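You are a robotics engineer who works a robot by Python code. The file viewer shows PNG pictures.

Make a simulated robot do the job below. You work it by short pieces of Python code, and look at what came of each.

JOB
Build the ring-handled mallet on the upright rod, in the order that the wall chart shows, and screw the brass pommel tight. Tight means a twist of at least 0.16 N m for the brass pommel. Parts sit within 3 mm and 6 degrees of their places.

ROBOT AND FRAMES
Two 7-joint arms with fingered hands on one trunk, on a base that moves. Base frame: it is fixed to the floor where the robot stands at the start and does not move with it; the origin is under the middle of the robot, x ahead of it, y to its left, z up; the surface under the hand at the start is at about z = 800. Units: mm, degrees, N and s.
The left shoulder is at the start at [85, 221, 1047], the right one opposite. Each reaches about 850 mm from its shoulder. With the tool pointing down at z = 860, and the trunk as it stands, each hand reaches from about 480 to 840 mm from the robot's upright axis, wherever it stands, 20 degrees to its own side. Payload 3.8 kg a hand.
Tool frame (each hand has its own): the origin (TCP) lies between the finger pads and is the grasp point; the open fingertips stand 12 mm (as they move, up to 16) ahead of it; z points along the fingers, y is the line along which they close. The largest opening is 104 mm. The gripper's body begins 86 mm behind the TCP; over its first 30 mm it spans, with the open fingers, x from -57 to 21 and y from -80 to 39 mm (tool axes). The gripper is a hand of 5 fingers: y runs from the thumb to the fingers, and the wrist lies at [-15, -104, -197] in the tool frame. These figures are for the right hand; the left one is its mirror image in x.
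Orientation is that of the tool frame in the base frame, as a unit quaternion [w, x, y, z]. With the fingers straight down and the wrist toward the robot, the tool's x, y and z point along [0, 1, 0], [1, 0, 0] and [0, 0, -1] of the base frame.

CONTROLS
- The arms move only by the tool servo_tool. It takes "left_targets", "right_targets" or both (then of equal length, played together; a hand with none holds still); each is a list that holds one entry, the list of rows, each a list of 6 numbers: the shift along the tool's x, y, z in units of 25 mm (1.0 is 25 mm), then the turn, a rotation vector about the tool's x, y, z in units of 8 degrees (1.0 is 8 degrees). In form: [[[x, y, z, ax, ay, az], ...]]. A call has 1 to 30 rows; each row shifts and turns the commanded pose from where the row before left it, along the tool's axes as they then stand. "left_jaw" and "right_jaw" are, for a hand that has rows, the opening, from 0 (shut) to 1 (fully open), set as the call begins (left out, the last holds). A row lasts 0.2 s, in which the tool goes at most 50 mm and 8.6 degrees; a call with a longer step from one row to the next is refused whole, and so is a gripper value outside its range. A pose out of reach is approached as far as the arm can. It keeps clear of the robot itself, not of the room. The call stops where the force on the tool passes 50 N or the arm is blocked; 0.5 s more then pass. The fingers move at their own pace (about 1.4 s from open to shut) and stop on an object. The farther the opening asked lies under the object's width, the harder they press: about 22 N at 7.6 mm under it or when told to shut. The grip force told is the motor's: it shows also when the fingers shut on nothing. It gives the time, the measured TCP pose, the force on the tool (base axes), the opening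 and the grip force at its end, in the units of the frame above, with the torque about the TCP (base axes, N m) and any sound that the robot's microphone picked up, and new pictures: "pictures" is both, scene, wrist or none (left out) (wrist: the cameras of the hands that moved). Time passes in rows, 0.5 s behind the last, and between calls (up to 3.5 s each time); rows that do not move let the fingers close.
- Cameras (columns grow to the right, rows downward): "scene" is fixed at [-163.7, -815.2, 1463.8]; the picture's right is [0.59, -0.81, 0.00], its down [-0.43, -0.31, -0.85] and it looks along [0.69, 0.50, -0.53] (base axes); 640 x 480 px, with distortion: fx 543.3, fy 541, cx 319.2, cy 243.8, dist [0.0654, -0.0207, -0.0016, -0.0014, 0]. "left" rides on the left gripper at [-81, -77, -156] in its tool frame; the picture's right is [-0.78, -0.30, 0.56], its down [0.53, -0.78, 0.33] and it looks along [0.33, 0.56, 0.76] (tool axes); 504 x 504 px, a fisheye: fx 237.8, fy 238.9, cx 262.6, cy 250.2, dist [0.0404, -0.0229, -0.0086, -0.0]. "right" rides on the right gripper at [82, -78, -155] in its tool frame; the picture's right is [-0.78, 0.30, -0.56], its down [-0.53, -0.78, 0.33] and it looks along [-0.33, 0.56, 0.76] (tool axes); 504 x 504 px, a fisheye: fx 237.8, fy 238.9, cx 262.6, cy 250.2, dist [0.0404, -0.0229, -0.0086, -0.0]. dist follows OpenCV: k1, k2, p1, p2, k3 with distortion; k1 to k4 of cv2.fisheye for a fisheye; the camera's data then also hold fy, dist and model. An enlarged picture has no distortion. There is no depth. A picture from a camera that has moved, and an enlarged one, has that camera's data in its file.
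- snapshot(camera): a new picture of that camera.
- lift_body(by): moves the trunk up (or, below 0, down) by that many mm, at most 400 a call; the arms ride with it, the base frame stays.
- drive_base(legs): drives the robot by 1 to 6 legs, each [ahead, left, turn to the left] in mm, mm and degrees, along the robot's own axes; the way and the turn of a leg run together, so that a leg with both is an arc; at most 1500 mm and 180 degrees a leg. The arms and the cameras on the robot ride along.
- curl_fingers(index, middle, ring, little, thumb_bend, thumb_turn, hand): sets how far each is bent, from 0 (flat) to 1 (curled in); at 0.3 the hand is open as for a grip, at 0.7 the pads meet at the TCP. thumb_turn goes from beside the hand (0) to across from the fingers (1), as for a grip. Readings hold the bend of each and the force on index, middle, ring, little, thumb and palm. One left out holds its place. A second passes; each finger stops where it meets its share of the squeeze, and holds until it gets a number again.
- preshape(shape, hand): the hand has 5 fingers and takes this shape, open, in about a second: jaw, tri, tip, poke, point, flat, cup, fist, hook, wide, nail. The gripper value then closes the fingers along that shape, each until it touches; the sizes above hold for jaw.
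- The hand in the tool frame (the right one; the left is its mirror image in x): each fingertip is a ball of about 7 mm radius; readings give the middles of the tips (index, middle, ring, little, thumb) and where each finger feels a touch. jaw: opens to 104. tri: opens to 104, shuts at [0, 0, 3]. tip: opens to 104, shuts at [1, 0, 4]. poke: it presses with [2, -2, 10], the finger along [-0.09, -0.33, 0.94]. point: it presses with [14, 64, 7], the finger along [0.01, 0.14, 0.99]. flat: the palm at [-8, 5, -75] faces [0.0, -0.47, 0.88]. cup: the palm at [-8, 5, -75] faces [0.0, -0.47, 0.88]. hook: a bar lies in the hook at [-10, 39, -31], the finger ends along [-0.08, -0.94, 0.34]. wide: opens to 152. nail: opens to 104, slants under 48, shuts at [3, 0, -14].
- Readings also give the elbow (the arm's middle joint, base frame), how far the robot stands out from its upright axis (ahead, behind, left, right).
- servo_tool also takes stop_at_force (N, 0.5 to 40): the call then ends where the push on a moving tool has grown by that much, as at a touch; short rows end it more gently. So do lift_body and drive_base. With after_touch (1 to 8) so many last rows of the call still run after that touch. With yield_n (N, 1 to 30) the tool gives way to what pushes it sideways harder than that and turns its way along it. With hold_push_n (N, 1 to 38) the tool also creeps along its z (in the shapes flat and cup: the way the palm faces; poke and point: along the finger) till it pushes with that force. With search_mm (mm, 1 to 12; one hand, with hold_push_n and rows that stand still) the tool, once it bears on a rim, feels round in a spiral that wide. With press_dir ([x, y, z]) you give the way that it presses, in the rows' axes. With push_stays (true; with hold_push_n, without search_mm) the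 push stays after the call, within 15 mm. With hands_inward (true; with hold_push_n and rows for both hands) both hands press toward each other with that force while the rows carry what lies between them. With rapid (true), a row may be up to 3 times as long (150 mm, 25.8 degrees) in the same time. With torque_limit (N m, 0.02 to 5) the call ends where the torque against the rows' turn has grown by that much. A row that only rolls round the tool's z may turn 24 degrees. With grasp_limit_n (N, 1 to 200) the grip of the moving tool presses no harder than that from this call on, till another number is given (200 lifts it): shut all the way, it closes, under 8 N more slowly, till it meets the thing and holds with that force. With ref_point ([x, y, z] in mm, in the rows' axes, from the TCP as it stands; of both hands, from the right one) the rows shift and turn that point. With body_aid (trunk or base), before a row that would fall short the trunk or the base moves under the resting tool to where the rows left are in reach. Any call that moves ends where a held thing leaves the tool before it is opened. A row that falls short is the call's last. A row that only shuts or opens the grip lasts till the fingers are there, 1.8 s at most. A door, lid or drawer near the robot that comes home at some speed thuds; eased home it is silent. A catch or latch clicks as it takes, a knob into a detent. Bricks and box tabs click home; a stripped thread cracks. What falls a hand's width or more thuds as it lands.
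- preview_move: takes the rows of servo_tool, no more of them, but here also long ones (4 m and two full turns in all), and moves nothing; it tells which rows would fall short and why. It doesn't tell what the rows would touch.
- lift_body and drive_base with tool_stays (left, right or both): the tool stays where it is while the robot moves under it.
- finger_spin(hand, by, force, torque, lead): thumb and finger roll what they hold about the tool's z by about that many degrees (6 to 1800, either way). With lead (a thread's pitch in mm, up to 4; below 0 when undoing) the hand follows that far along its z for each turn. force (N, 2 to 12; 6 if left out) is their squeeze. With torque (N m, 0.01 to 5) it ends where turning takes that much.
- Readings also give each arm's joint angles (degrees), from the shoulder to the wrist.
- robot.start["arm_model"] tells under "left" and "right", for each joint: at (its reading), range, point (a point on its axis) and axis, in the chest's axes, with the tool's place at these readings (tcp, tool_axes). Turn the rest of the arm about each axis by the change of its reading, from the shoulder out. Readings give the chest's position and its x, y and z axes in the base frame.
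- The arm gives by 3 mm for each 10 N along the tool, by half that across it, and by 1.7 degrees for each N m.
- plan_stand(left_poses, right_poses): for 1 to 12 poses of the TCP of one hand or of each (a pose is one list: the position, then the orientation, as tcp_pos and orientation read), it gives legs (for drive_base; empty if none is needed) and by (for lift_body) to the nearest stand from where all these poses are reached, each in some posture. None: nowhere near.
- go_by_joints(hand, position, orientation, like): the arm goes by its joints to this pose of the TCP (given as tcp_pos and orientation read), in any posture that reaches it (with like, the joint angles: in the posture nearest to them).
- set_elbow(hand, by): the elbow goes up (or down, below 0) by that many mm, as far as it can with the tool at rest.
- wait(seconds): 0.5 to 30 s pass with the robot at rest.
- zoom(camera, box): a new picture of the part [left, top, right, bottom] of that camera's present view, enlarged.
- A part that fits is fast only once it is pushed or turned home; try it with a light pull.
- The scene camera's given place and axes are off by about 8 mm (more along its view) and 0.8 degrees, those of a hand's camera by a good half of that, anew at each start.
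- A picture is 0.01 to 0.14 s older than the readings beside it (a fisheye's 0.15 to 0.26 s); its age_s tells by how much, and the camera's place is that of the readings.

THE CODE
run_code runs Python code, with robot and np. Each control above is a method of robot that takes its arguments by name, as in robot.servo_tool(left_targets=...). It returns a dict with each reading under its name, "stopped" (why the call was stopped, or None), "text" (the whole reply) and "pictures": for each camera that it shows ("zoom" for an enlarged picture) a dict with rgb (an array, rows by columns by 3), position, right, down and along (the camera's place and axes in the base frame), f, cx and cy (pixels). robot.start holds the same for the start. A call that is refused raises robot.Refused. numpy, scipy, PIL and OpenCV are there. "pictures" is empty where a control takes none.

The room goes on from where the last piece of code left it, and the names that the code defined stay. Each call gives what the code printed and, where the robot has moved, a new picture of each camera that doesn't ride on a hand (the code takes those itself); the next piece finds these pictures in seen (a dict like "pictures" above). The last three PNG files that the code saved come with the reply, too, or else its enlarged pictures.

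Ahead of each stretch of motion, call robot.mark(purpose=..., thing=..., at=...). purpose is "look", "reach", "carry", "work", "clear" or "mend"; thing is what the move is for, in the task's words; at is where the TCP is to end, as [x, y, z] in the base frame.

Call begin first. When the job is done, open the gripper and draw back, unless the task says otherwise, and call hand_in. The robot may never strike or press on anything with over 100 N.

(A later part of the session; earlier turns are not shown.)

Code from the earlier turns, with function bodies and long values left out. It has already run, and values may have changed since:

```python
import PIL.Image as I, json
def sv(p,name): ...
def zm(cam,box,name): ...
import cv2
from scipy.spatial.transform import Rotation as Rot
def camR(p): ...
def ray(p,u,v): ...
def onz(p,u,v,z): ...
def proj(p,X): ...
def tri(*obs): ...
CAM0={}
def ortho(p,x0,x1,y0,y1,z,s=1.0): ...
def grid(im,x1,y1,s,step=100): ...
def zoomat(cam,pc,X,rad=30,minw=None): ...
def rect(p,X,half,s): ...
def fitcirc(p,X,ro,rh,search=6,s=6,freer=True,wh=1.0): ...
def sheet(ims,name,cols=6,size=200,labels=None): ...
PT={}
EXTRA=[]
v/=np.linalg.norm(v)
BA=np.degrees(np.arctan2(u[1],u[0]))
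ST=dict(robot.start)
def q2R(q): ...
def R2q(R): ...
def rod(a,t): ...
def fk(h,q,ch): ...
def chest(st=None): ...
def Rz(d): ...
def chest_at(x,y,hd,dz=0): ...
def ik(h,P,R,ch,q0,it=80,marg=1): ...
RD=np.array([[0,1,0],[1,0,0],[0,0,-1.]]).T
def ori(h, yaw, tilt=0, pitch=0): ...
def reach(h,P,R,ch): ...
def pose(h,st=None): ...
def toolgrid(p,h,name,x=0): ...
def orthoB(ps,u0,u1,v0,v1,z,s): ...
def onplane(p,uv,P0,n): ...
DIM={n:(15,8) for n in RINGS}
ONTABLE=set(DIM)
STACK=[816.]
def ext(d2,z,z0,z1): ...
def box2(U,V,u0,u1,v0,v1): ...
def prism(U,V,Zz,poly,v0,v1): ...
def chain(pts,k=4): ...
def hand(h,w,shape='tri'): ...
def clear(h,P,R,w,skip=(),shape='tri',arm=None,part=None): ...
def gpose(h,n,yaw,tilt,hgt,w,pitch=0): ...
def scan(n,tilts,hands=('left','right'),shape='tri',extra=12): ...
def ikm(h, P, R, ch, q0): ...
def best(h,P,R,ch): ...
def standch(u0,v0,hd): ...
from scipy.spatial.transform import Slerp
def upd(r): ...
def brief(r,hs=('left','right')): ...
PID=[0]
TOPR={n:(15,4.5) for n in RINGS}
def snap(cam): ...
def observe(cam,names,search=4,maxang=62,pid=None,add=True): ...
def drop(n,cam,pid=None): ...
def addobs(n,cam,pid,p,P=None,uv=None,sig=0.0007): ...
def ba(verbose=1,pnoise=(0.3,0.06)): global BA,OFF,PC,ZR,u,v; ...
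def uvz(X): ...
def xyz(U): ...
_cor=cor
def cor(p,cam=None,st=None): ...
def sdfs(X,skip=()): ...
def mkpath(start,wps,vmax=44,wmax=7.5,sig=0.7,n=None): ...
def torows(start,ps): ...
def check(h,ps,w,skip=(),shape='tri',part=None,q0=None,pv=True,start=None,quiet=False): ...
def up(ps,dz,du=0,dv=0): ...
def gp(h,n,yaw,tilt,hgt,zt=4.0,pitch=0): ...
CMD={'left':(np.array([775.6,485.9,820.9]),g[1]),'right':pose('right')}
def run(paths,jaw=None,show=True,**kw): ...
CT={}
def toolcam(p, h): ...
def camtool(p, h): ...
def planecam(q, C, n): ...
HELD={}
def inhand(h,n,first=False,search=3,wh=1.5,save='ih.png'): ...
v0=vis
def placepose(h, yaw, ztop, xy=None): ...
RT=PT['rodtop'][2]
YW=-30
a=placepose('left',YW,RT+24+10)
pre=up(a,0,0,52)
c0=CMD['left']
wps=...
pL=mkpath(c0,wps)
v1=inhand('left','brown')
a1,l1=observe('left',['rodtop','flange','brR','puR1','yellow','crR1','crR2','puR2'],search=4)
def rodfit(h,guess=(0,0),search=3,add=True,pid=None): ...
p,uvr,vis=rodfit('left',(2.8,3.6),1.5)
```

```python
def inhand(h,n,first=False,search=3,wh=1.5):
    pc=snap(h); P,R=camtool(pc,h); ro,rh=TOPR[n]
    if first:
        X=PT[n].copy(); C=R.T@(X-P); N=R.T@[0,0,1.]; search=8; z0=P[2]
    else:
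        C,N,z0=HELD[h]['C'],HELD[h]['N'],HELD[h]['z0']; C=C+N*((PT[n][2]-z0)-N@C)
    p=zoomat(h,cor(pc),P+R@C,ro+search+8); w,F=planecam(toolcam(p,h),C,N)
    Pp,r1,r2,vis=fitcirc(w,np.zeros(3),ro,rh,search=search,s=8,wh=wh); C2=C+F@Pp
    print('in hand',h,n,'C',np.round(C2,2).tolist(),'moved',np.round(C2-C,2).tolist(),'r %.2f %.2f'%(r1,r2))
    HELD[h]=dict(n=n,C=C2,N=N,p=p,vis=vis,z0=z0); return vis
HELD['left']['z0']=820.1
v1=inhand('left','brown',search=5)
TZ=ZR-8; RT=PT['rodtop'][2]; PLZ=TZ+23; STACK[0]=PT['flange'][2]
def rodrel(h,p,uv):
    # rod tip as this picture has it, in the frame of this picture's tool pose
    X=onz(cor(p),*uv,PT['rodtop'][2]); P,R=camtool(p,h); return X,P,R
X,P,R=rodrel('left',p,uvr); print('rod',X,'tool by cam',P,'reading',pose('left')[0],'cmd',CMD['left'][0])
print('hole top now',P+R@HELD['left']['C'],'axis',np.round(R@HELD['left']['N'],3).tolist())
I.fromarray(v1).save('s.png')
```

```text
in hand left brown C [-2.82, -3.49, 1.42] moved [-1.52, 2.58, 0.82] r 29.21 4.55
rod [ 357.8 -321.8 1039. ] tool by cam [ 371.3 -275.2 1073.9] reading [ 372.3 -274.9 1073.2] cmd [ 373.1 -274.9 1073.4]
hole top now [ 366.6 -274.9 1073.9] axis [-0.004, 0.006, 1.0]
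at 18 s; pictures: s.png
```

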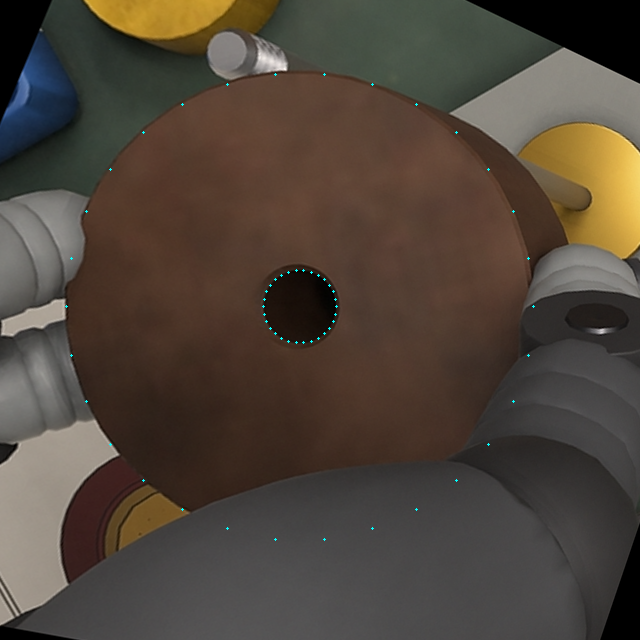

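```python
def holepos(h):
    P,R=pose(h); pc=snap(h); P2,R2=camtool(pc,h); return (P+R@HELD[h]['C']+P2+R2@HELD[h]['C'])/2
RODXY={'left':X[:2].copy()}
def line(a,b,n): 
    s=Slerp([0,1],Rot.from_matrix([a[1],b[1]])); return [(a[0]+(b[0]-a[0])*t,s(t).as_matrix()) for t in np.arange(1,n+1)/n]
hp=holepos('left'); d=np.r_[RODXY['left']-hp[:2],RT+24+5-hp[2]]
r=run({'left':mkpath(CMD['left'],[(CMD['left'][0]+d,CMD['left'][1],20)])})
hp=holepos('left'); print('hole',hp,'rod',RODXY['left'])
e=RODXY['left']-hp[:2]; c=CMD['left']; a=(c[0]+np.r_[e,-1.5],c[1]); b=(a[0]+[0,0,-24],c[1])
r=run({'left':[a]+line(a,b,6)},stop_at_force=3)
print(holepos('left'))
sv(zoomat('left',cor(snap('left')),PT['rodtop'],50),'f1.png')
```

```text
t 20.1 stopped: None
  left tcp [362.9, -321.8, 1069.7] F [0.3, -0.1, -1.0] T [0.0, -0.01, 0.0] w 50.0 grip 12.2 ff [5.7, 5.9, 0.0, 0.0, 11.5, 0.0] 
    q [129.2, 1.3, -85.0, 76.4, 88.0, -61.3, 75.7] elbow [427.4, 144.1, 1167.6] tips [[-8.7, 28.8, 4.0], [9.4, 29.9, 4.2], [0.0, -37.1, 3.2]]
   ["left joints allow a turn about the tool's z of: [100.0, -50.0]"]
   err left [-1.   0.1  1.9] [-0.26, -0.15, 0.06]
hole [ 358.3 -321.  1069.3] rod [ 357.8 -321.8]
t 22.1 stopped: stopped in row 7 (left hand): the force on the tool changed by as much as was asked; the commanded pose now lies on the row's line, as far along as the tool got
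  left tcp [363.3, -323.1, 1050.4] F [0.6, 0.2, -1.3] T [-0.02, -0.03, 0.0] w 49.8 grip 12.3 ff [5.7, 6.2, 0.0, 0.0, 11.6, 0.1] 
    q [127.6, 1.7, -86.5, 78.3, 86.2, -59.5, 77.3] elbow [433.1, 142.9, 1157.7] tips [[-8.7, 28.8, 4.0], [9.4, 29.9, 4.2], [0.0, -37.1, 3.2]]
   ["left joints allow a turn about the tool's z of: [100.0, -50.0]", "stopped in row 7 (left hand): the force on the tool changed by as much as was asked; the commanded pose now lies on the row's line, as far along as the tool got"]
   err left [-0.2 -0.4  8.1] [-0.26, -0.15, 0.06]
[ 358.5 -323.2 1050.9]
at 22 s; pictures: scene, f1.png
```

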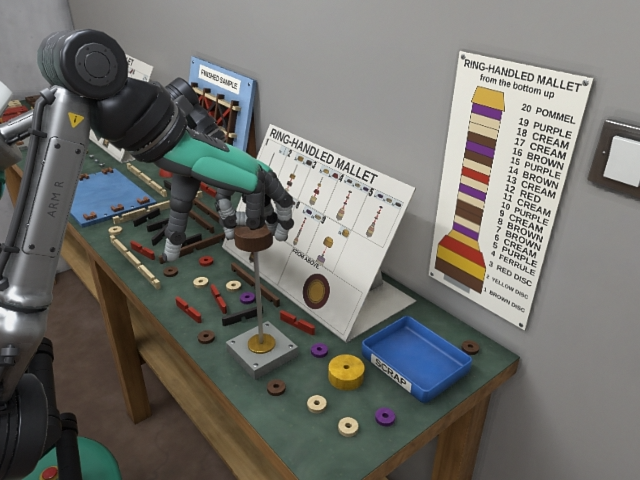

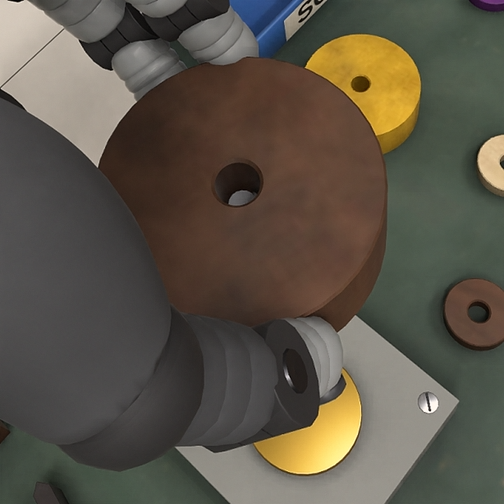

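```python
C0=HELD['left']['C'].copy(); v1=inhand('left','brown')
pcc=cor(snap('left')); p=zoomat('left',pcc,PT['rodtop']+[0,0,6],10); q=cor(p); im=cv2.resize(p['rgb'],None,fx=2,fy=2)
a=np.linspace(0,2*np.pi,40); P,R=camtool(p,'left')
for Cc,rr,col in [(np.r_[RODXY['left'],RT],3,(0,255,255)),(P+R@HELD['left']['C'],4.5,(255,255,0))]:
    for w in proj(q,Cc+rr*np.c_[np.cos(a),np.sin(a),0*a]): cv2.circle(im,(int(2*w[0]),int(2*w[1])),1,col,-1)
I.fromarray(im[250:760,250:760]).save('f1.png'); print(P+R@HELD['left']['C'])
sv(zoomat('scene',cor(CAM0['scene'],'scene'),PT['rodtop'],45),'f2.png')
```

```text
in hand left brown C [-3.08, -3.42, 1.56] moved [-0.26, 0.08, 0.14] r 29.40 4.57
[ 358.2 -323.7 1051.4]
at 22 s; pictures: f1.png, f2.png
```

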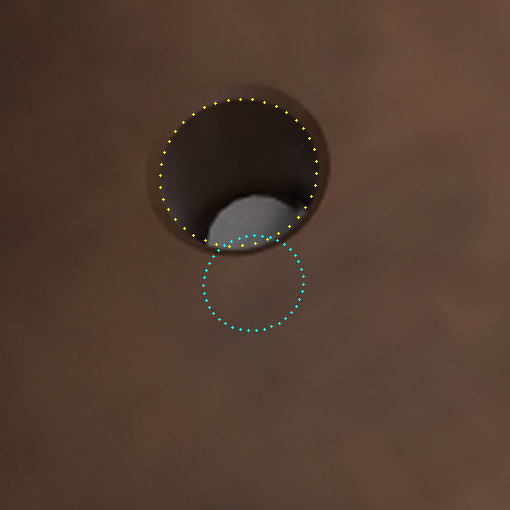

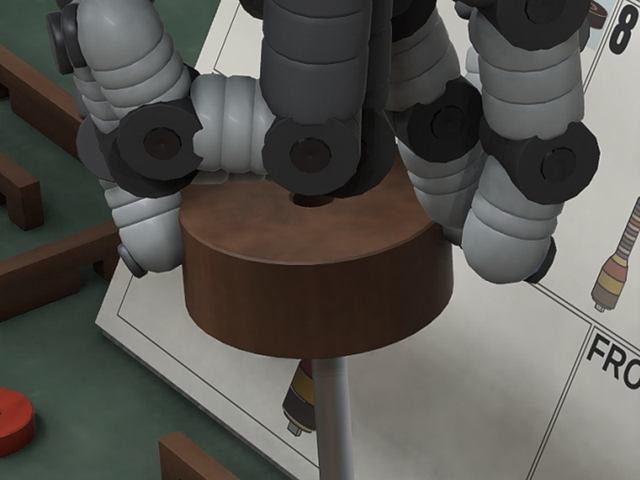

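```python
c=CMD['left']; zf=PT['flange'][2]; hp=holepos('left')
b=(c[0]+[0,0,zf+24+10-hp[2]],c[1])
pL=mkpath(c,[(*up(c,-20),7),(*b,16)])
check('left',pL,56,skip=('stack','plate'),start=c)
r=run({'left':pL},yield_n=3)
print(holepos('left'))
```

```text
left 16 rows; clear [(19, 'rod', 0), (19, 'rod', 1), (19, 'rod', 2)] ik err 0.2 q [113.0, 3.0, -102.0, 87.0, 64.0, -44.0, 94.0] elbow [ 451.5  138.5 1081.8]
  preview: every row is in reach
left fingertips at the last pose, as now bent (base frame): [[376.0, -350.0, 857.0], [388.0, -340.0, 849.0], [397.0, -282.0, 903.0], [405.0, -271.0, 902.0], [335.0, -298.0, 854.0]]
t 25.8 stopped: None
  left tcp [362.7, -322.9, 856.4] F [0.9, -0.2, -0.4] T [0.01, -0.04, 0.03] w 49.8 grip 11.8 ff [6.0, 7.1, 0.0, 0.1, 11.3, 0.0] 
    q [110.2, 3.2, -98.9, 87.3, 61.3, -47.2, 92.4] elbow [455.8, 140.8, 1065.9] tips [[-8.7, 28.8, 4.0], [9.4, 29.9, 4.2], [-0.9, -37.0, 2.9]]
   ["left joints allow a turn about the tool's z of: [30.0, -70.0]"]
   err left [-0.6  0.2  0.2] [0.0, 0.0, 0.0]
[ 357.7 -322.6  856.6]
at 26 s; pictures: scene
```

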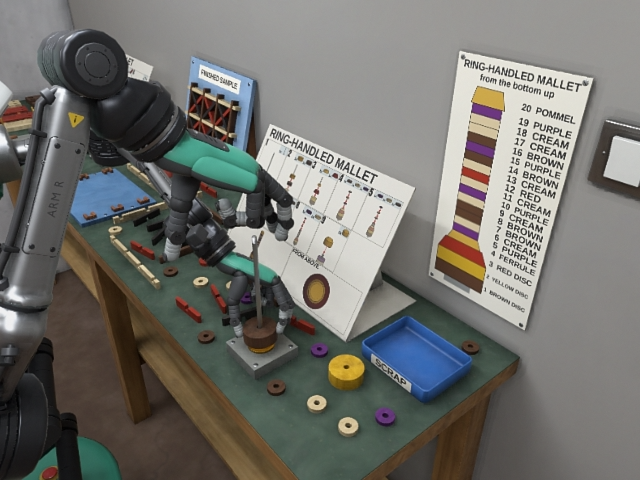

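```python
c=CMD['left']
r=run({'left':line(c,up(c,-15),6)},stop_at_force=3)
print(holepos('left')); v1=inhand('left','brown')
sv(zoomat('scene',cor(CAM0['scene'],'scene'),PT['flange']+[0,0,15],60),'f2.png')
```

```text
t 27.7 stopped: stopped in row 6 (left hand): the force on the tool changed by as much as was asked; the commanded pose now lies on the row's line, as far along as the tool got
  left tcp [362.6, -321.9, 845.5] F [0.6, -0.1, 1.0] T [0.05, -0.01, -0.02] w 49.8 grip 12.4 ff [5.6, 6.6, 0.1, 0.0, 11.9, 0.1] 
    q [108.9, 3.0, -99.4, 86.9, 59.9, -46.7, 92.7] elbow [453.5, 138.2, 1058.9] tips [[-8.7, 28.8, 4.0], [9.4, 29.9, 4.2], [-0.9, -37.0, 2.9]]
   ["left joints allow a turn about the tool's z of: [30.0, -70.0]", "stopped in row 6 (left hand): the force on the tool changed by as much as was asked; the commanded pose now lies on the row's line, as far along as the tool got"]
   err left [-0.1  1.   4.1] [0.3, -0.15, -0.07]
[ 357.8 -322.6  845.5]
in hand left brown C [-2.59, -3.24, 1.3] moved [0.49, 0.17, -0.26] r 30.37 4.57
at 28 s; pictures: scene, f2.png
```

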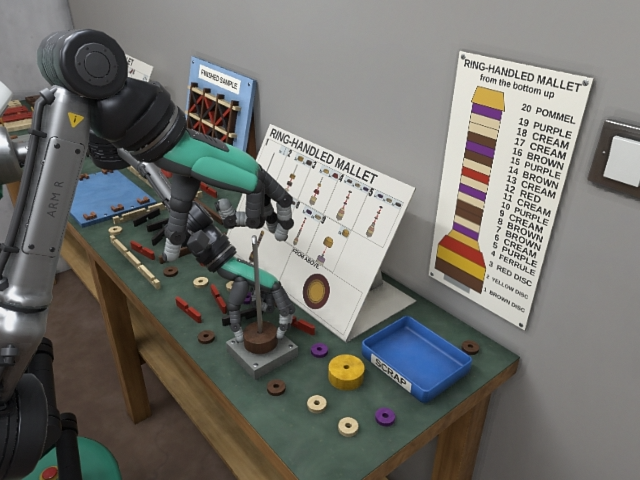

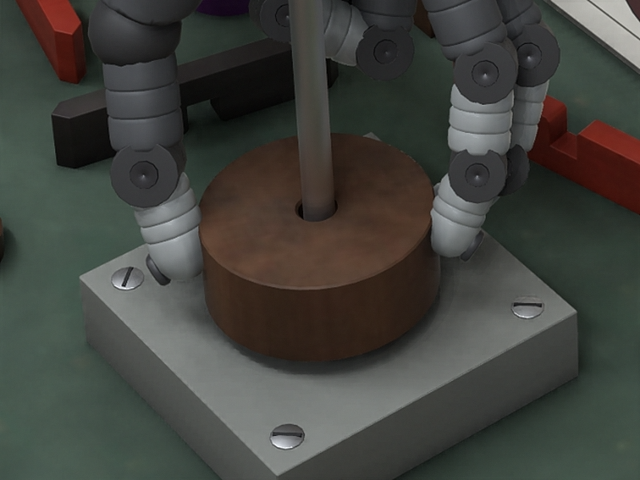

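```python
BOARD=([(707,871),(790,871),(790,1110),(776,1110)],274,573); LATT=([(695,895),(730,885),(780,1055),(743,1066)],298,550)
STACK[0]=PT['flange'][2]+23.5; DIM.update(yellow=(30,24),redD=(29,22),pom=(17,22))
sv(snap('left'),'l.png')
for t in (16,20,24,28):
    R=ori('left',-45,t); P=np.r_[PT['rodtop'][:2],850]-R@np.array([0,0,4.]); Hs=hand('left',50); X=P+Hs[:,:3]@R.T
    print(t,(sdfs(X)['rod']-Hs[:,3]).min())
for yw in (45,55,65,75,85):
    g=gp('left','redD',yw,25,13.5); print('red',yw,[ (round(c),k) for c,k in [clear('left',*up(g,d),68,('redD','table')) for d in (0,30,60,90)]])
for yw in (-50,-60,-70,-75):
    g=gp('right','yellow',yw,25,14.5); q,m=best('right',*g,chest()); print('yel',yw,[ (round(c),k) for c,k in [clear('right',*up(g,d),76,('yellow','table'),arm=fk('right',ik('right',*up(g,d),chest(),q)[0],chest())[2]) for d in (0,30,60,90,150)]],m,q)
```

```text
16 2.0376058156949384
20 8.73219219794321
24 15.30630562059931
28 18.573773129743138
red 45 [(29, 'strip'), (29, 'board'), (23, 'board'), (26, 'board')]
red 55 [(24, 'strip'), (36, 'board'), (30, 'board'), (33, 'board')]
red 65 [(20, 'strip'), (39, 'strip'), (37, 'board'), (40, 'board')]
red 75 [(17, 'strip'), (38, 'pom'), (40, 'lattice'), (35, 'lattice')]
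red 85 [(15, 'strip'), (36, 'pom'), (33, 'lattice'), (28, 'lattice')]
yel -50 [(8, 'tray'), (10, 'tray'), (34, 'tray'), (57, 'rod'), (98, 'rod')] 38.80639643740908 [ 48.5  70.3 -33.9 105.2  48.9 -58.9  76.2]
yel -60 [(13, 'tray'), (15, 'tray'), (35, 'rod'), (54, 'rod'), (85, 'rod')] 36.46438233045248 [ 51.7  69.  -37.7 107.5  41.  -66.2  89.7]
yel -70 [(15, 'puR1'), (21, 'tray'), (24, 'rod'), (32, 'rod'), (68, 'rod')] 35.52245071469031 [ 55.3  66.3 -41.5 108.5  35.  -74.9 100.7]
yel -75 [(12, 'rod'), (12, 'rod'), (12, 'rod'), (21, 'rod'), (60, 'rod')] 35.58899352857303 [ 61.4  66.3 -48.7 108.4  34.1 -78.3 107.4]
at 28 s; pictures: l.png
```

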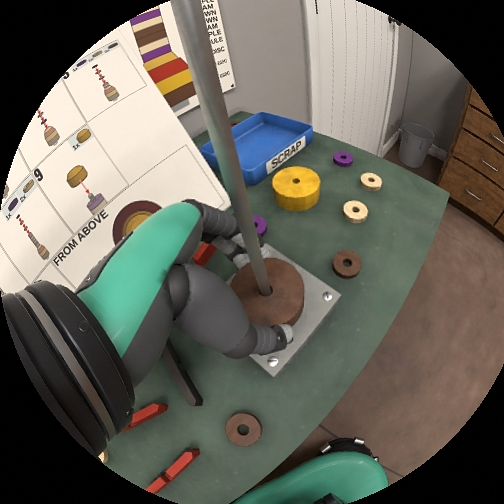

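```python
def spheres(h,P,R,w,q,shape='tri'):
    Hs=hand(h,w,shape); arm=fk(h,q,chest())[2]; A=chain([(*arm[5],45),(*arm[3],50),(*arm[1],60)],7)
    return np.r_[P+Hs[:,:3]@R.T,A[:,:3]],np.r_[Hs[:,3],A[:,3]]
def mutual(paths):
    n=max(len(p) for p in paths.values()); q={h:np.array(ST[h+'_joint angles']) for h in ('left','right')}; m=[]
    for i in range(n):
        s={}
        for h in q:
            ps=paths[h][min(i,len(paths[h])-1)] if h in paths else CMD[h]
            q[h],_=ik(h,*ps,chest(),q[h]); s[h]=spheres(h,*ps,70,q[h])
        d=np.linalg.norm(s['left'][0][:,None]-s['right'][0][None],axis=2)-s['left'][1][:,None]-s['right'][1][None]; m.append(d.min())
    print('mutual',round(min(m)),'at',int(np.argmin(m))); return min(m)
c=CMD['left']
pL=[c]+mkpath(c,[(*up(c,14,0,6),12),(*up(c,75,0,70),35)],sig=0.5)
check('left',pL,76,skip=('plate',),start=c,pv=False)
robot.mark(purpose='clear',thing='brown disc',at=pL[-1][0].tolist())
r=run({'left':pL},jaw={'left':68},show=False); HELD.pop('left')
gL=gp('left','redD',55,24,13.0); gR=gp('right','yellow',-58,24,14.0)
c=CMD['left']
pL=mkpath(c,[(xyz([470,100,985]),ori('left',0+BA,25)),(xyz([560,470,960]),ori('left',45+BA,24)),up(gL,70,-8,-5)])
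pR=mkpath(CMD['right'],[(*up(gR,170,-50,-40),),up(gR,70)],n=len(pL))
check('left',pL,70,start=c); check('right',pR,76,start=CMD['right']); mutual({'left':pL,'right':pR})
```

```text
left 7 rows; clear [(4, 'stack', 0), (4, 'stack', 1), (9, 'stack', 2)] ik err 0.2 q [117.0, 18.0, -95.0, 103.0, 68.0, -52.0, 90.0] elbow [ 479.2  208.7 1101.1]
left 21 rows; clear [(30, 'board', 19), (31, 'board', 20), (33, 'lattice', 18)] ik err 0.1 q [122.0, 96.0, -104.0, 99.0, 56.0, -63.0, 88.0] elbow [ 345.3  548.3 1041.2]
  preview: every row is in reach
left fingertips at the last pose, as now bent (base frame): [[817.0, 413.0, 879.0], [807.0, 425.0, 872.0], [746.0, 424.0, 919.0], [736.0, 434.0, 921.0], [750.0, 365.0, 877.0]]
right 21 rows; clear [(41, 'rod', 20), (43, 'rod', 19), (49, 'rod', 18)] ik err 0.1 q [73.0, 74.0, -52.0, 108.0, 52.0, -69.0, 87.0] elbow [ -52.8 -385.2 1010. ]
  preview: every row is in reach
right fingertips at the last pose, as now bent (base frame): [[420.0, -527.0, 885.0], [405.0, -532.0, 877.0], [348.0, -481.0, 924.0], [336.0, -483.0, 926.0], [377.0, -416.0, 882.0]]
mutual 235 at 0
at 30 s; pictures: scene
```

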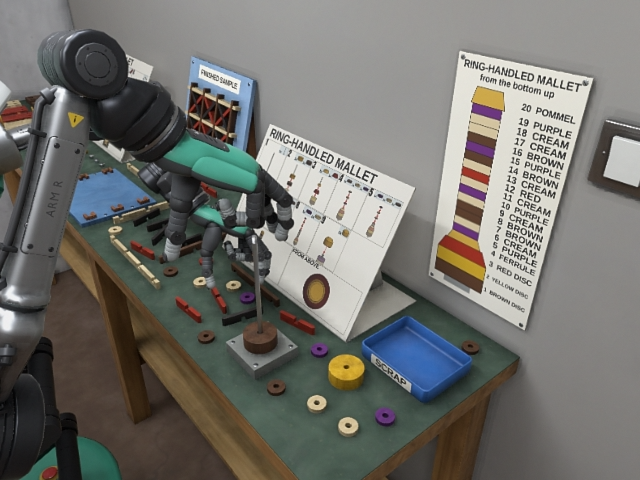

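```python
robot.mark(purpose='reach',thing='yellow disc',at=gR[0].tolist())
r=run({'left':pL,'right':pR},jaw={'right':72})
a1,l1=observe('right',['yellow','puR1','puR2','crR1','crR2','brFar','brR'],search=6,maxang=58)
a2,l2=observe('left',['redD','pom','crFar'],search=5)
sheet(a1+a2,'s.png',cols=6,size=200,labels=l1+l2); sv(snap('right'),'r.png')
```

```text
t 35.1 stopped: None
  left tcp [779.8, 394.2, 878.5] F [-0.4, 0.9, 0.3] T [0.0, 0.0, 0.0] w 69.4 grip 0.1 ff [0.0, 0.0, 0.0, 0.1, 0.0, 0.0] 
    q [115.9, 95.4, -98.7, 98.9, 57.2, -62.1, 87.9] elbow [347.1, 549.0, 1042.4] tips [[-7.9, 40.3, 3.7], [8.3, 39.9, 4.7], [-1.4, -42.0, 3.4]]
  right tcp [393.9, -475.3, 884.1] F [-0.1, -0.2, -0.9] T [0.0, -0.02, 0.01] w 73.1 grip 0.1 ff [0.0, 0.0, 0.1, 0.1, 0.0, 0.1] 
    q [73.2, 73.9, -51.8, 107.7, 52.3, -69.8, 86.0] elbow [-52.9, -385.6, 1007.3] tips [[8.8, 42.8, 4.4], [-8.2, 43.0, 4.0], [0.0, -44.9, 3.3]]
   ["left joints allow a turn about the tool's z of: [50.0, -110.0]", "right joints allow a turn about the tool's z of: [120.0, -200.0]"]
   err left [ 1.  -0.5 -4.1] [-0.1, 0.11, -0.32]
   err right [ 0.4 -1.8  0.5] [0.07, 0.07, -0.05]
  yellow right [5.8 0.5 0. ] r 29.23 4.49 
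  puR1 right [5.2 0.3 0. ] r 14.76 4.50 
  puR2 right [-1.6 -5.1  0. ] r 14.80 4.25 
  crR1 right [ 6.2 -0.1  0. ] r 14.81 4.44 
  crR2 right [-0.3 -3.7  0. ] r 14.45 4.62 REJ
  brFar right [6.6 2.8 0. ] r 14.82 4.48 
  brR right [ 5.7 -0.9  0. ] r 14.36 4.48 REJ
  redD left [-1.5  1.   0. ] r 21.91 4.60 
  pom left [-1.7  0.8  0. ] r 12.01 1.24 
  crFar left [-4.2 -3.   0. ] r 15.18 4.70
at 35 s; pictures: scene, s.png, r.png
```

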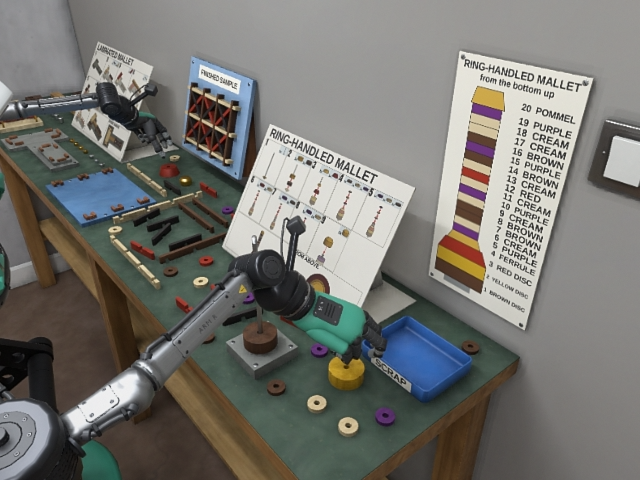

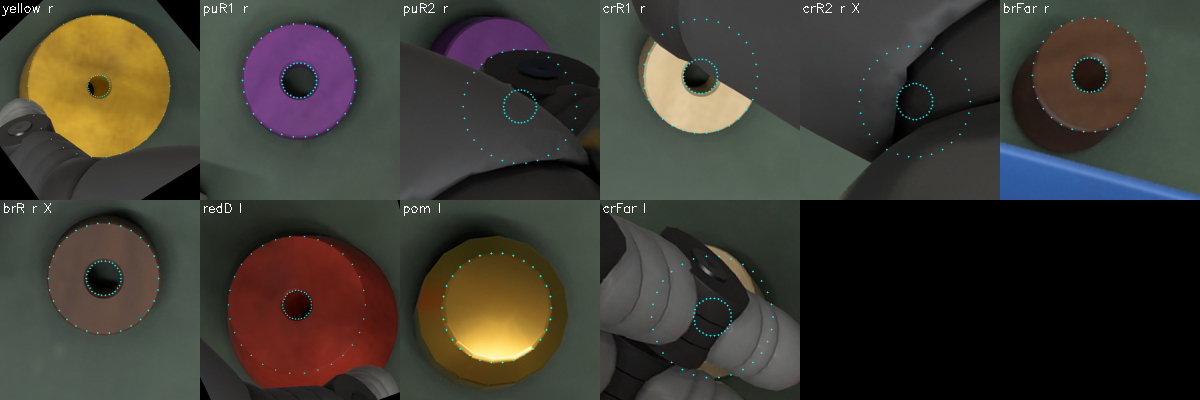

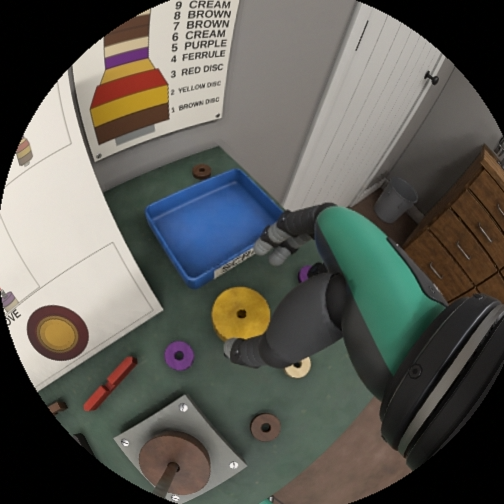

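```python
drop('puR2','right',PID[0]-1); drop('crFar','left',PID[0])
def hidden(h,X,rad,o):
    P,R=pose(h); Hs=hand(h,ST[h+'_gripper_width'],'tri')[:-2]; C=P+Hs[:,:3]@R.T; r=Hs[:,3]
    if h in HELD: C=np.r_[C,[P+R@HELD[h]['C']]]; r=np.r_[r,DIM[HELD[h]['n']][0]+2]
    a=np.linspace(0,2*np.pi,12,endpoint=False); pts=np.r_[[X],X+rad*np.c_[np.cos(a),np.sin(a),0*a]]; out=[]
    for x in pts:
        d=x-o; Ld=np.linalg.norm(d); d/=Ld; t=(C-o)@d; m=(t>0)&(t<Ld)
        out.append(bool(m.any() and (np.linalg.norm(C-o-t[:,None]*d,axis=1)-r)[m].min()<0))
    return out[0],np.mean(out[1:])
_observe=observe
def observe(cam,names,**kw):
    if cam!='scene':
        o=cor(snap(cam))['position']; keep=[]
        for n in names:
            c,fr=hidden(cam,PT[n],TOPR[n][0],o)
            if not c and fr<0.45: keep.append(n)
        names=keep
    return _observe(cam,names,**kw)
ba(2,pnoise=(0.5,0.1)); print({k:np.round(w,2).tolist() for k,w in PC.items()})
```

```text
scene [5.23, -1.67, -5.98, 0.15, 0.39, -0.22] sd [2.24, 2.01, 2.24, 0.08, 0.12, 0.11]
left [1.16, 1.84, 4.99, -0.18, -0.05, 0.34] sd [0.92, 1.2, 1.35, 0.11, 0.11, 0.11]
right [6.91, -1.9, 8.46, -0.18, -0.2, -0.18] sd [1.08, 0.93, 1.57, 0.11, 0.12, 0.1]
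ring top z 804.76 +- 1.81 rms 0.26 worst [('redD', ('scene', 0), 0.81), ('pom', ('scene', 0), 0.79), ('brown', ('scene', 0), 0.72), ('rodtop', ('scene', 0), 0.65)] stands {0: [-1.36, -0.53, -0.38], 1: [0.0, 0.0, 0.0]}
  brFar [ 586.1 -617.8  804.8] [1.5 1.2 1.8] [ 717.5 -452.5  804.8]
  brL [436.7  -3.4 804.8] [0.7 0.9 1.8] [420.3 105.5 804.8]
  brM [ 331.5 -216.2  804.7] [0.8 0.8 1.8] [ 371.2 -126.8  804.7]
  brR [ 309.8 -397.6  804.8] [0.9 0.9 1.8] [ 395.2 -307.8  804.8]
  brown [785.2 488.4 821.1] [1.2 1.1 2. ] [635.8 668.4 821.1]
  crA [446.3 -84.3 804.8] [0.7 0.9 1.8] [449.7  29.5 804.8]
  crB [ 475.7 -148.5  804.8] [0.8 0.9 1.8] [494.1 -25.4 804.8]
  crBoard [479.5 237.1 804.8] [0.8 1.1 1.8] [402.  349.1 804.8]
  crFar [869.8 464.8 804.8] [1.4 1.  1.8] [723.6 666.6 804.8]
  crR1 [ 320.  -472.   804.8] [1.  1.  1.8] [ 423.5 -377.4  804.8]
  crR2 [ 311.8 -536.   804.8] [1.1 1.  1.8] [ 431.5 -441.4  804.8]
  ferr [738.6  -2.5 812.8] [2.2 1.4 3.5] [712.5 181.4 812.8]
  flange [ 360.2 -324.   823.6] [1.1 1.1 3. ] [ 425.8 -224.   823.6]
  pom [766.4 302.8 819.4] [1.1 0.9 1.8] [663.7 484.  819.4]
  puFar [712.8  93.6 804.8] [1.1 1.1 1.8] [663.7 268.  804.8]
  puM [ 461.8 -198.9  804.8] [0.8 0.9 1.8] [493.1 -77.7 804.8]
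  puR1 [ 422.  -404.3  804.8] [1.  0.9 1.8] [ 505.5 -286.5  804.8]
  puR2 [ 360.7 -571.7  804.8] [1.1 1.1 1.8] [ 487.8 -463.9  804.8]
  red [510.1 -34.5 804.8] [0.8 0.9 1.8] [499.1  93.6 804.8]
  redD [789.2 398.3 819.2] [1.2 0.8 1.8] [662.  582.1 819.2]
  rodtop [ 359.7 -323.6 1041.1] [0.8 1.  1.7] [ 425.2 -223.8 1041.1]
  yellow [ 398.6 -475.7  820.7] [1.  1.  1.9] [ 500.6 -361.5  820.7]
{('left', 0): [-0.03, 0.01, -0.19, 0.01, 0.06, 0.06], ('left', 1): [-0.28, 0.47, 0.16, -0.22, -0.26, -0.17], ('left', 3): [-0.59, 0.13, -0.09, -0.02, -0.07, 0.06], ('left', 4): [0.15, -0.04, 0.17, 0.02, 0.03, 0.02], ('left', 5): [0.2, -0.33, -0.04, 0.1, 0.07, 0.06], ('left', 7): [0.55, -0.17, 0.09, 0.03, 0.08, -0.04], ('right', 0): [-0.04, -0.12, 0.04, -0.06, -0.03, -0.09], ('right', 2): [-0.0, -0.03, 0.38, 0.07, -0.08, -0.05], ('right', 6): [0.16, 0.11, -0.28, -0.03, 0.09, 0.13]}
at 35 s; pictures: none, as the robot has not moved
```

```python
TZ=ZR-8; RT=PT['rodtop'][2]; PLZ=TZ+23
def sync(h,k=1.0):
    P,R=pose(h); P2,R2=camtool(snap(h),h); P=(P+P2)/2; R=Rot.from_matrix([R,R2]).mean().as_matrix(); c=CMD[h]
    CMD[h]=(c[0]+k*(P-c[0]),Rot.from_rotvec(k*Rot.from_matrix(R@c[1].T).as_rotvec()).as_matrix()@c[1])
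def local(h,n,search=3,show=True):
    # the part's place as this hand's camera sees it now
    pcc=cor(snap(h)); ro,rh=TOPR[n]; p=zoomat(h,pcc,PT[n],ro+search+8)
    P,r1,r2,vis=fitcirc(cor(p),PT[n],ro,rh,search=search,wh=1.5); Pt,Rt=camtool(p,h)
    if show: print('local',h,n,'d',P-PT[n],'r %.2f %.2f'%(r1,r2),'tool',Rt.T@(P-Pt))
    return P,vis
def gpx(h,X,yaw,tilt,hgt,zt=4.0,dy=1.5,pitch=0):
    R=ori(h,yaw+BA,tilt,pitch); return np.r_[X[:2],TZ+hgt]-R@np.array([0,-dy,zt]),R
sync('left',0.8); sync('right',0.8)
XL,_=local('left','redD'); XR,_=local('right','yellow')
gL=gpx('left',XL,55,24,12.5); gR=gpx('right',XR,-58,24,14.0)
pL=mkpath(CMD['left'],[(*up(gL,30),22),(*gL,12)]); pR=mkpath(CMD['right'],[(*up(gR,30),22),(*gR,12)])
check('left',pL,70,skip=('redD','table'),pv=False); check('right',pR,73,skip=('yellow','table'),pv=False)
robot.mark(purpose='reach',thing='yellow disc and red disc',at=gR[0].tolist())
r=run({'left':pL,'right':pR})
XL2,a=local('left','redD'); XR2,b=local('right','yellow')
sheet([zoomat('left',cor(snap('left')),PT['redD'],55)['rgb'],zoomat('right',cor(snap('right')),PT['yellow'],55)['rgb'],zoomat('scene',cor(CAM0['scene'],'scene'),PT['yellow'],55)['rgb'][:,80:560]],'s.png',cols=3,size=430)
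```

```text
local left redD d [-0.6  0.8  0. ] r 22.02 4.60 tool [23.3  8.7 56.8]
local right yellow d [ 0.5 -0.   0. ] r 29.50 4.54 tool [-20.3   4.5  57.9]
left 7 rows; clear [(24, 'strip', 6), (25, 'strip', 5), (29, 'board', 0)] ik err 0.2 q [111.0, 94.0, -105.0, 96.0, 53.0, -52.0, 95.0] elbow [ 354.6  544.2 1039.6]
right 7 rows; clear [(11, 'tray', 3), (11, 'tray', 4), (11, 'tray', 5)] ik err 0.3 q [67.0, 73.0, -56.0, 105.0, 46.0, -61.0, 90.0] elbow [ -51.6 -381.6  992.1]
t 37.0 stopped: None
  left tcp [789.0, 399.0, 815.8] F [0.1, 0.3, 5.4] T [0.16, -0.15, -0.02] w 69.3 grip 0.1 ff [0.1, 5.1, 0.1, 0.0, 0.0, 0.0] 
    q [109.1, 93.4, -103.1, 95.5, 52.5, -52.5, 95.1] elbow [352.8, 543.9, 1042.1] tips [[-7.9, 40.3, 3.7], [7.9, 40.9, 2.2], [-1.4, -42.0, 3.4]]
  right tcp [396.0, -479.9, 816.3] F [0.1, -0.8, 3.2] T [-0.15, 0.0, -0.03] w 73.0 grip 0.0 ff [0.0, 2.9, 0.0, 0.0, 0.0, 0.0] 
    q [66.2, 72.6, -54.5, 105.5, 45.5, -61.5, 89.7] elbow [-54.7, -382.3, 989.1] tips [[8.8, 42.8, 4.4], [-8.2, 43.0, 4.0], [0.0, -44.9, 3.3]]
   ["left joints allow a turn about the tool's z of: [40.0, -110.0]", "right joints allow a turn about the tool's z of: [130.0, -40.0]"]
   err left [ 0.3 -2.3  2.9] [0.15, -0.29, 0.4]
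   err right [-2.  -2.2  1.9] [-0.33, -0.13, 0.07]
local left redD d [ 0.3 -0.9  0. ] r 22.06 4.62 tool [-3.6 -3.  -3.2]
local right yellow d [ 0.5 -1.7  0. ] r 29.81 4.62 tool [ 4.3 -0.  -4. ]
at 37 s; pictures: scene, s.png
```

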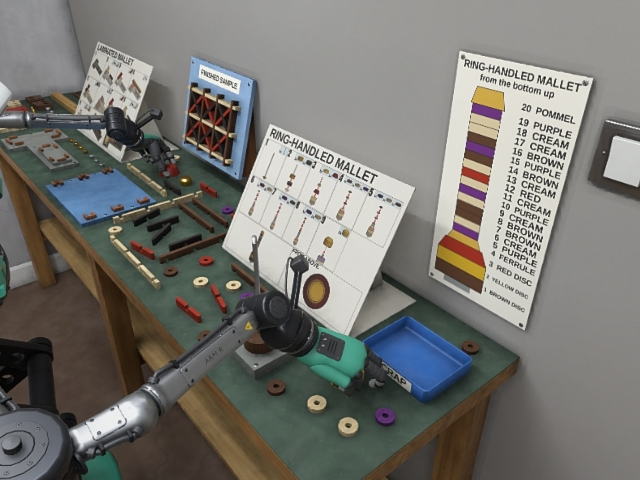

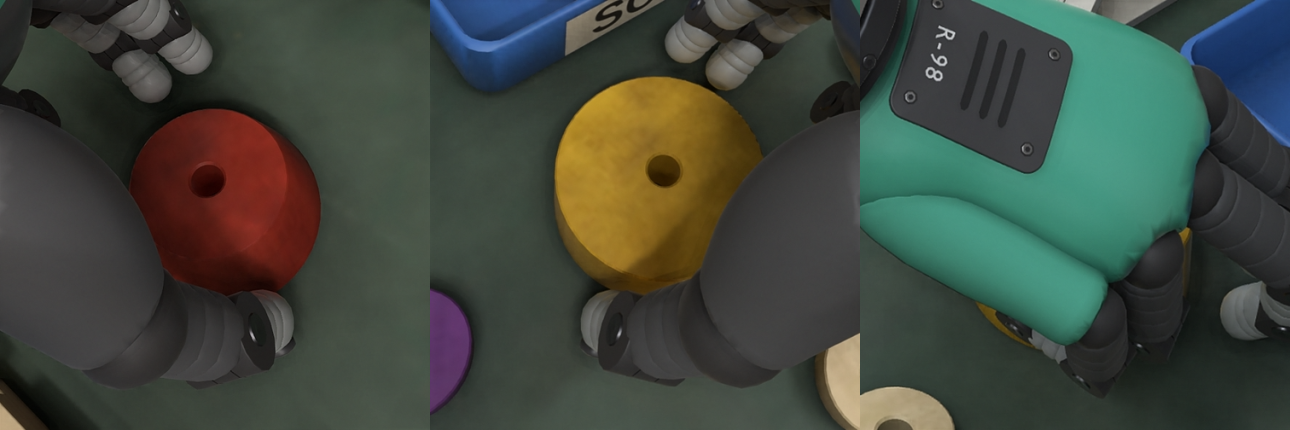

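```python
tL=(np.array([789.0,400.3,818.2]),gL[1]); tR=(np.array([397.5,-478.5,818.6]),gR[1])
r=run({'left':[tL]*6,'right':[tR]*6},jaw={'left':0,'right':0},grasp_limit_n=12)
EXTRA[:]=[lambda X,zr:np.r_[(zr-810.3)/0.7,(X['ferr'][2]-zr-8)/3]]
ba(1,pnoise=(1.0,0.15)); print({k:np.round(w,2).tolist() for k,w in PC.items()})
vL=inhand('left','redD',first=True); vR=inhand('right','yellow',first=True)
sheet([vL,vR],'s.png',cols=2,size=500)
```

```text
t 38.6 stopped: None
  left tcp [789.7, 401.1, 817.3] F [-0.7, 0.3, 0.8] T [0.0, 0.01, -0.02] w 44.6 grip 6.4 ff [1.1, 0.1, 0.0, 0.0, 0.9, 0.1] 
    q [109.3, 93.4, -102.7, 95.4, 53.2, -53.1, 94.4] elbow [352.8, 543.9, 1042.1] tips [[-7.4, 23.6, 5.4], [7.9, 29.7, 3.4], [-0.2, -34.7, 2.6]]
  right tcp [398.2, -478.8, 819.9] F [0.5, -0.3, 0.1] T [0.0, 0.02, -0.02] w 51.1 grip 12.0 ff [6.0, 5.5, 0.0, 0.0, 11.2, 0.0] 
    q [66.5, 72.8, -54.2, 105.5, 46.3, -61.8, 89.1] elbow [-53.9, -383.7, 991.3] tips [[9.2, 31.6, 3.6], [-8.6, 31.9, 3.4], [0.1, -35.6, 3.2]]
   ["left joints allow a turn about the tool's z of: [40.0, -110.0]", "right joints allow a turn about the tool's z of: [130.0, -40.0]"]
   err left [ 0.7  0.8 -0.9] [-0.06, 0.05, 0.31]
   err right [ 0.7 -0.3  1.3] [-0.04, 0.03, 0.25]
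scene [2.41, -4.6, -5.53, 0.15, 0.42, -0.2] sd [2.61, 1.87, 2.9, 0.09, 0.14, 0.13]
left [0.08, 2.12, 1.5, -0.14, -0.02, 0.37] sd [1.23, 1.46, 1.11, 0.13, 0.14, 0.14]
right [7.16, -2.11, 4.26, -0.18, -0.18, -0.13] sd [1.41, 1.25, 1.29, 0.13, 0.14, 0.13]
ring top z 810.03 +- 0.69 rms 0.21 worst [('crFar', ('scene', 0), 0.6), ('rodtop', ('scene', 0), 0.57), ('crFar', ('left', 1), 0.57), ('brR', ('right', 0), 0.56)] stands {0: [-0.57, 0.36, -0.36], 1: [0.0, -0.0, 0.0]}
  rodtop [ 358.5 -321.8 1045.2] [1.1 1.2 1. ] [ 425.4 -223.4 1045.2]
{('left', 0): [-0.18, 0.25, -0.23, -0.01, 0.06, 0.09], ('left', 1): [-0.92, 1.03, 0.6, -0.22, -0.28, -0.21], ('left', 3): [-0.7, 0.21, -0.05, -0.02, -0.04, 0.06], ('left', 4): [0.11, -0.24, -0.22, 0.05, 0.04, 0.03], ('left', 5): [0.94, -0.8, -0.18, 0.12, 0.08, 0.12], ('left', 7): [0.77, -0.18, 0.25, 0.02, 0.06, -0.04], ('right', 0): [0.04, -0.09, 0.32, -0.09, -0.04, -0.1], ('right', 2): [-0.02, -0.32, 1.07, 0.1, -0.11, -0.06], ('right', 6): [0.46, 0.21, -1.01, -0.04, 0.12, 0.13]}
in hand left redD C [-2.48, -2.62, -4.94] moved [1.04, 2.18, -0.46] r 22.03 4.59
in hand right yellow C [4.66, 0.35, -6.92] moved [-0.19, 4.66, -0.08] r 29.30 4.54
at 39 s; pictures: scene, s.png
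```

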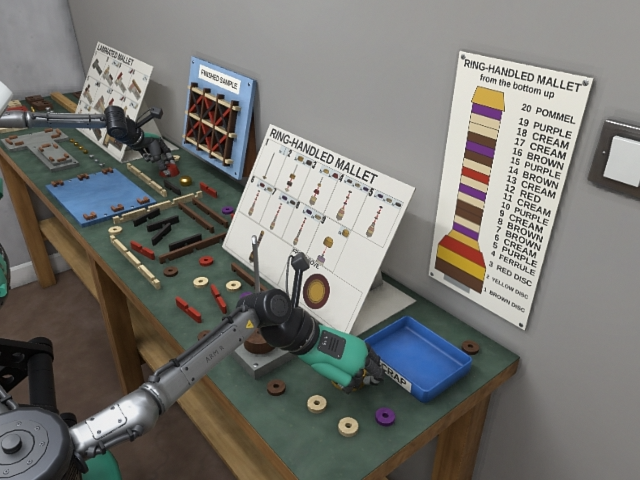

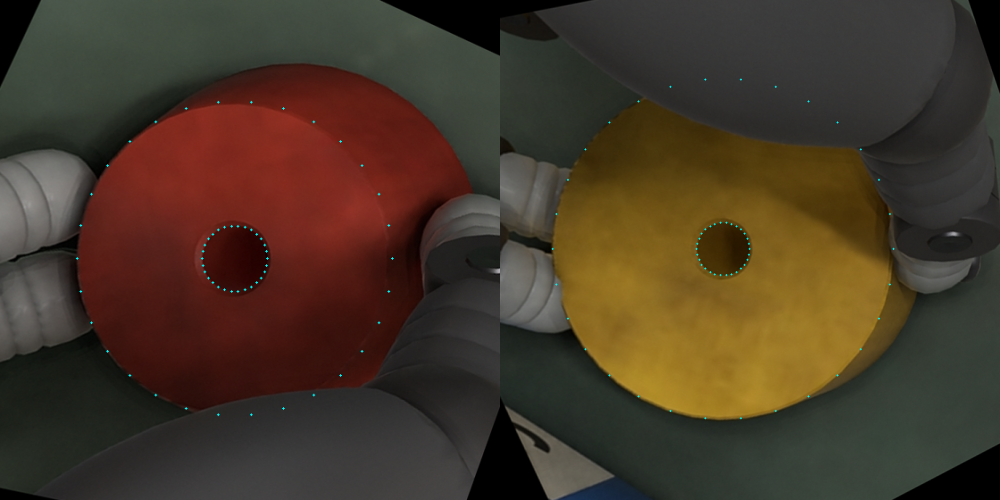

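```python
TZ=ZR-8; RT=PT['rodtop'][2]; PLZ=TZ+22; FZ=TZ+25.6; STACK[0]=FZ+24
ONTABLE-={'yellow','redD'}
def prepose(h,yaw,gap=9,side=None):
    n=HELD[h]['n']; a=placepose(h,yaw,PT['rodtop'][2]+DIM[n][1]+gap); s=1 if h=='right' else -1
    d=-s*(Rz(yaw+BA)@np.array([0,1.,0])); side=DIM[n][0]+24 if side is None else side
    return a[0]+side*d,a[1]
YR=0; pre=prepose('right',YR); c=CMD['right']
pR=mkpath(c,[(*up(c,22),14),(*up(c,70,-8,-5),30),(pre[0]+[0,0,-20]+np.r_[-25*v,0],ori('right',-15+BA,24)),pre])
q=check('right',pR,52,skip=('table',),part=[32],start=c)
b=placepose('right',YR,STACK[0]+24); check('right',line(placepose('right',YR,RT+30),b,8),52,q0=q,pv=False,skip=('stack',))
robot.mark(purpose='carry',thing='yellow disc',at=b[0].tolist())
r=run({'right':pR}); brief(r,('left',))
v1=inhand('right','yellow'); PID[0]+=1
p,uvr,vis=rodfit('right',search=5,add=False)
sheet([v1,vis,snap('right')['rgb']],'s.png',cols=3,size=430)
```

```text
right 14 rows; clear [(15, 'tray', 0), (15, 'tray', 1), (19, 'tray', 2)] ik err 0.1 q [90.0, 70.0, -37.0, 97.0, 101.0, -87.0, 22.0] elbow [ -32.1 -389.1 1038.2]
  preview: every row is in reach
right fingertips at the last pose, as now bent (base frame): [[378.0, -374.0, 1071.0], [374.0, -390.0, 1064.0], [326.0, -419.0, 1116.0], [322.0, -431.0, 1117.0], [310.0, -365.0, 1068.0]]
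right 8 rows; clear [(15, 'rod', 3), (15, 'rod', 4), (15, 'rod', 5)] ik err 0.1 q [64.0, 83.0, -47.0, 117.0, 96.0, -51.0, 23.0] elbow [ -95.3 -375.9 1023.4]
t 41.7 stopped: None
  right tcp [344.4, -374.5, 1069.6] F [0.7, -0.3, 0.0] T [0.02, 0.01, 0.04] w 50.4 grip 11.8 ff [6.1, 5.7, 0.0, 0.0, 11.5, 0.0] 
    q [88.7, 70.1, -35.7, 97.2, 101.2, -87.5, 22.2] elbow [-33.3, -390.1, 1037.7] tips [[8.1, 30.8, 3.4], [-9.1, 31.3, 3.4], [0.1, -35.6, 3.2]]
   ["right joints allow a turn about the tool's z of: [120.0, -80.0]"]
   err right [ 0.   0.9 -0.3] [0.04, -0.02, 0.04]
t 41.7 stopped: None
  left tcp [789.6, 400.8, 817.6] F [-0.9, -0.3, 0.2] T [0.0, 0.01, 0.03] w 41.2 grip 11.8 ff [5.0, 5.3, 0.0, 0.1, 10.7, 0.0] 
    q [109.2, 93.2, -102.9, 95.3, 53.1, -53.0, 94.6] elbow [357.6, 543.5, 1044.1] tips [[-9.0, 22.9, 3.6], [8.8, 27.1, 2.9], [0.2, -32.2, 2.6]]
   ["right joints allow a turn about the tool's z of: [120.0, -80.0]"]
in hand right yellow C [4.66, -0.17, -6.93] moved [-0.0, -0.52, -0.0] r 29.26 4.52
rod seen [1.6 2.4 0. ]
at 42 s; pictures: scene, s.png
```

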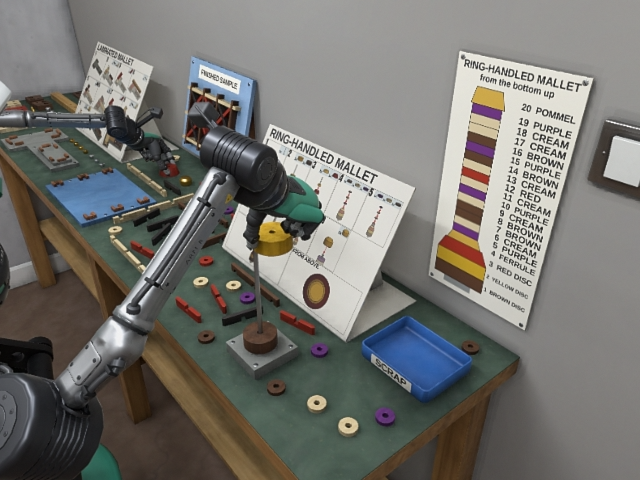

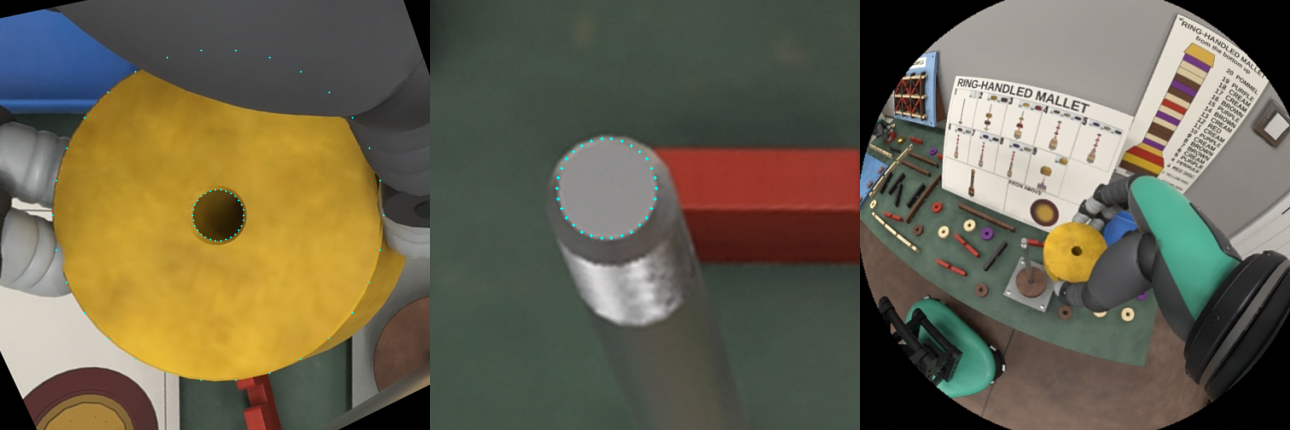

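```python
addobs('rodtop','right',PID[0],p,uv=uvr)
a1,l1=observe('right',['crA','crB','puM','brM','red','brL'],pid=PID[0],search=5)
ba(1,pnoise=(1.0,0.15)); TZ=ZR-8; RT=PT['rodtop'][2]
v1=inhand('right','yellow')
def thread(h,p,uvr,bias=(0,0),depth=20,F=5,gap=4):
    n=HELD[h]['n']; th=DIM[n][1]; X,P,R=rodrel(h,p,uvr); RODXY[h]=X[:2]+bias
    hp=P+R@(HELD[h]['C']-th*HELD[h]['N']); c=CMD[h]
    d=np.r_[RODXY[h]-hp[:2],RT+gap-hp[2]]; print('rod',X,'move',d)
    r=run({h:mkpath(c,[(c[0]+d,c[1],22)],sig=0.55)},show=False)
    P,R=pose(h); P2,R2=camtool(snap(h),h); b=HELD[h]['C']-th*HELD[h]['N']; hp=(P+R@b+P2+R2@b)/2
    e=RODXY[h]-hp[:2]; print('left over',e,'gap',round(hp[2]-RT,1)); c=CMD[h]
    a=(c[0]+np.r_[0.8*e,-1.0],c[1]); b=(c[0]+np.r_[0.8*e,RT-depth-hp[2]],c[1])
    r=run({h:[a]+line(a,b,int(np.ceil((a[0][2]-b[0][2])/4.8)))},stop_at_force=F)
    print('hole top',holepos(h),'bottom under tip by %.1f'%(RT-holepos(h)[2]+th)); return r
r=thread('right',p,uvr,depth=26)
sheet([zoomat('right',cor(snap('right')),PT['rodtop'],40)['rgb'],zoomat('scene',cor(CAM0['scene'],'scene'),PT['rodtop'],45)['rgb'][:,80:560]],'s.png',cols=2,size=500)
```

```text
crA right [-1.8  4.9  0. ] r 15.08 4.51 
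  crB right [-0.8  5.2  0. ] r 15.04 4.53 
  puM right [0.  4.8 0. ] r 14.87 4.60 
  brM right [-0.3  2.4  0. ] r 14.73 4.72 
  red right [-2.1  6.1  0. ] r 15.04 4.48 
  brL right [-2.9  5.5  0. ] r 14.99 4.51 
scene [1.42, -4.7, -6.08, 0.14, 0.48, -0.16] sd [2.56, 1.86, 2.77, 0.09, 0.14, 0.13]
left [-0.39, 2.38, 1.48, -0.13, -0.02, 0.35] sd [1.2, 1.41, 1.07, 0.13, 0.14, 0.15]
right [6.85, -1.65, 4.11, -0.21, -0.07, -0.03] sd [1.27, 1.18, 1.18, 0.12, 0.14, 0.13]
ring top z 810.11 +- 0.68 rms 0.21 worst [('rodtop', ('scene', 0), 0.59), ('brR', ('right', 0), 0.56), ('brM', ('left', 1), 0.55), ('crFar', ('scene', 0), 0.53)] stands {0: [-0.35, 0.86, -0.26], 1: [0.0, -0.0, 0.0]}
  rodtop [ 358.8 -321.4 1045.3] [1.  1.1 0.9] [ 425.4 -223.3 1045.3]
in hand right yellow C [4.55, -0.77, -7.08] moved [-0.15, -0.6, -0.07] r 29.22 4.52
rod [ 359.7 -319.6 1045.3] move [16.  52.6 -4.5]
left over [-0.3  0. ] gap 5.0
t 45.2 stopped: None
  right tcp [360.5, -321.2, 1036.1] F [-0.7, -0.2, 0.4] T [0.0, -0.01, -0.01] w 50.4 grip 11.6 ff [6.0, 5.9, 0.0, 0.0, 11.6, 0.0] 
    q [83.0, 71.4, -36.2, 108.7, 98.9, -80.3, 30.3] elbow [-36.5, -386.5, 1028.2] tips [[9.0, 30.9, 5.0], [-9.1, 31.3, 3.4], [0.1, -35.6, 3.2]]
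   ["right joints allow a turn about the tool's z of: [140.0, -100.0]"]
   err right [0.3 1.6 1.6] [0.04, -0.02, 0.04]
hole top [ 359.3 -320.1 1043.5] bottom under tip by 25.8
at 45 s; pictures: scene, s.png
```

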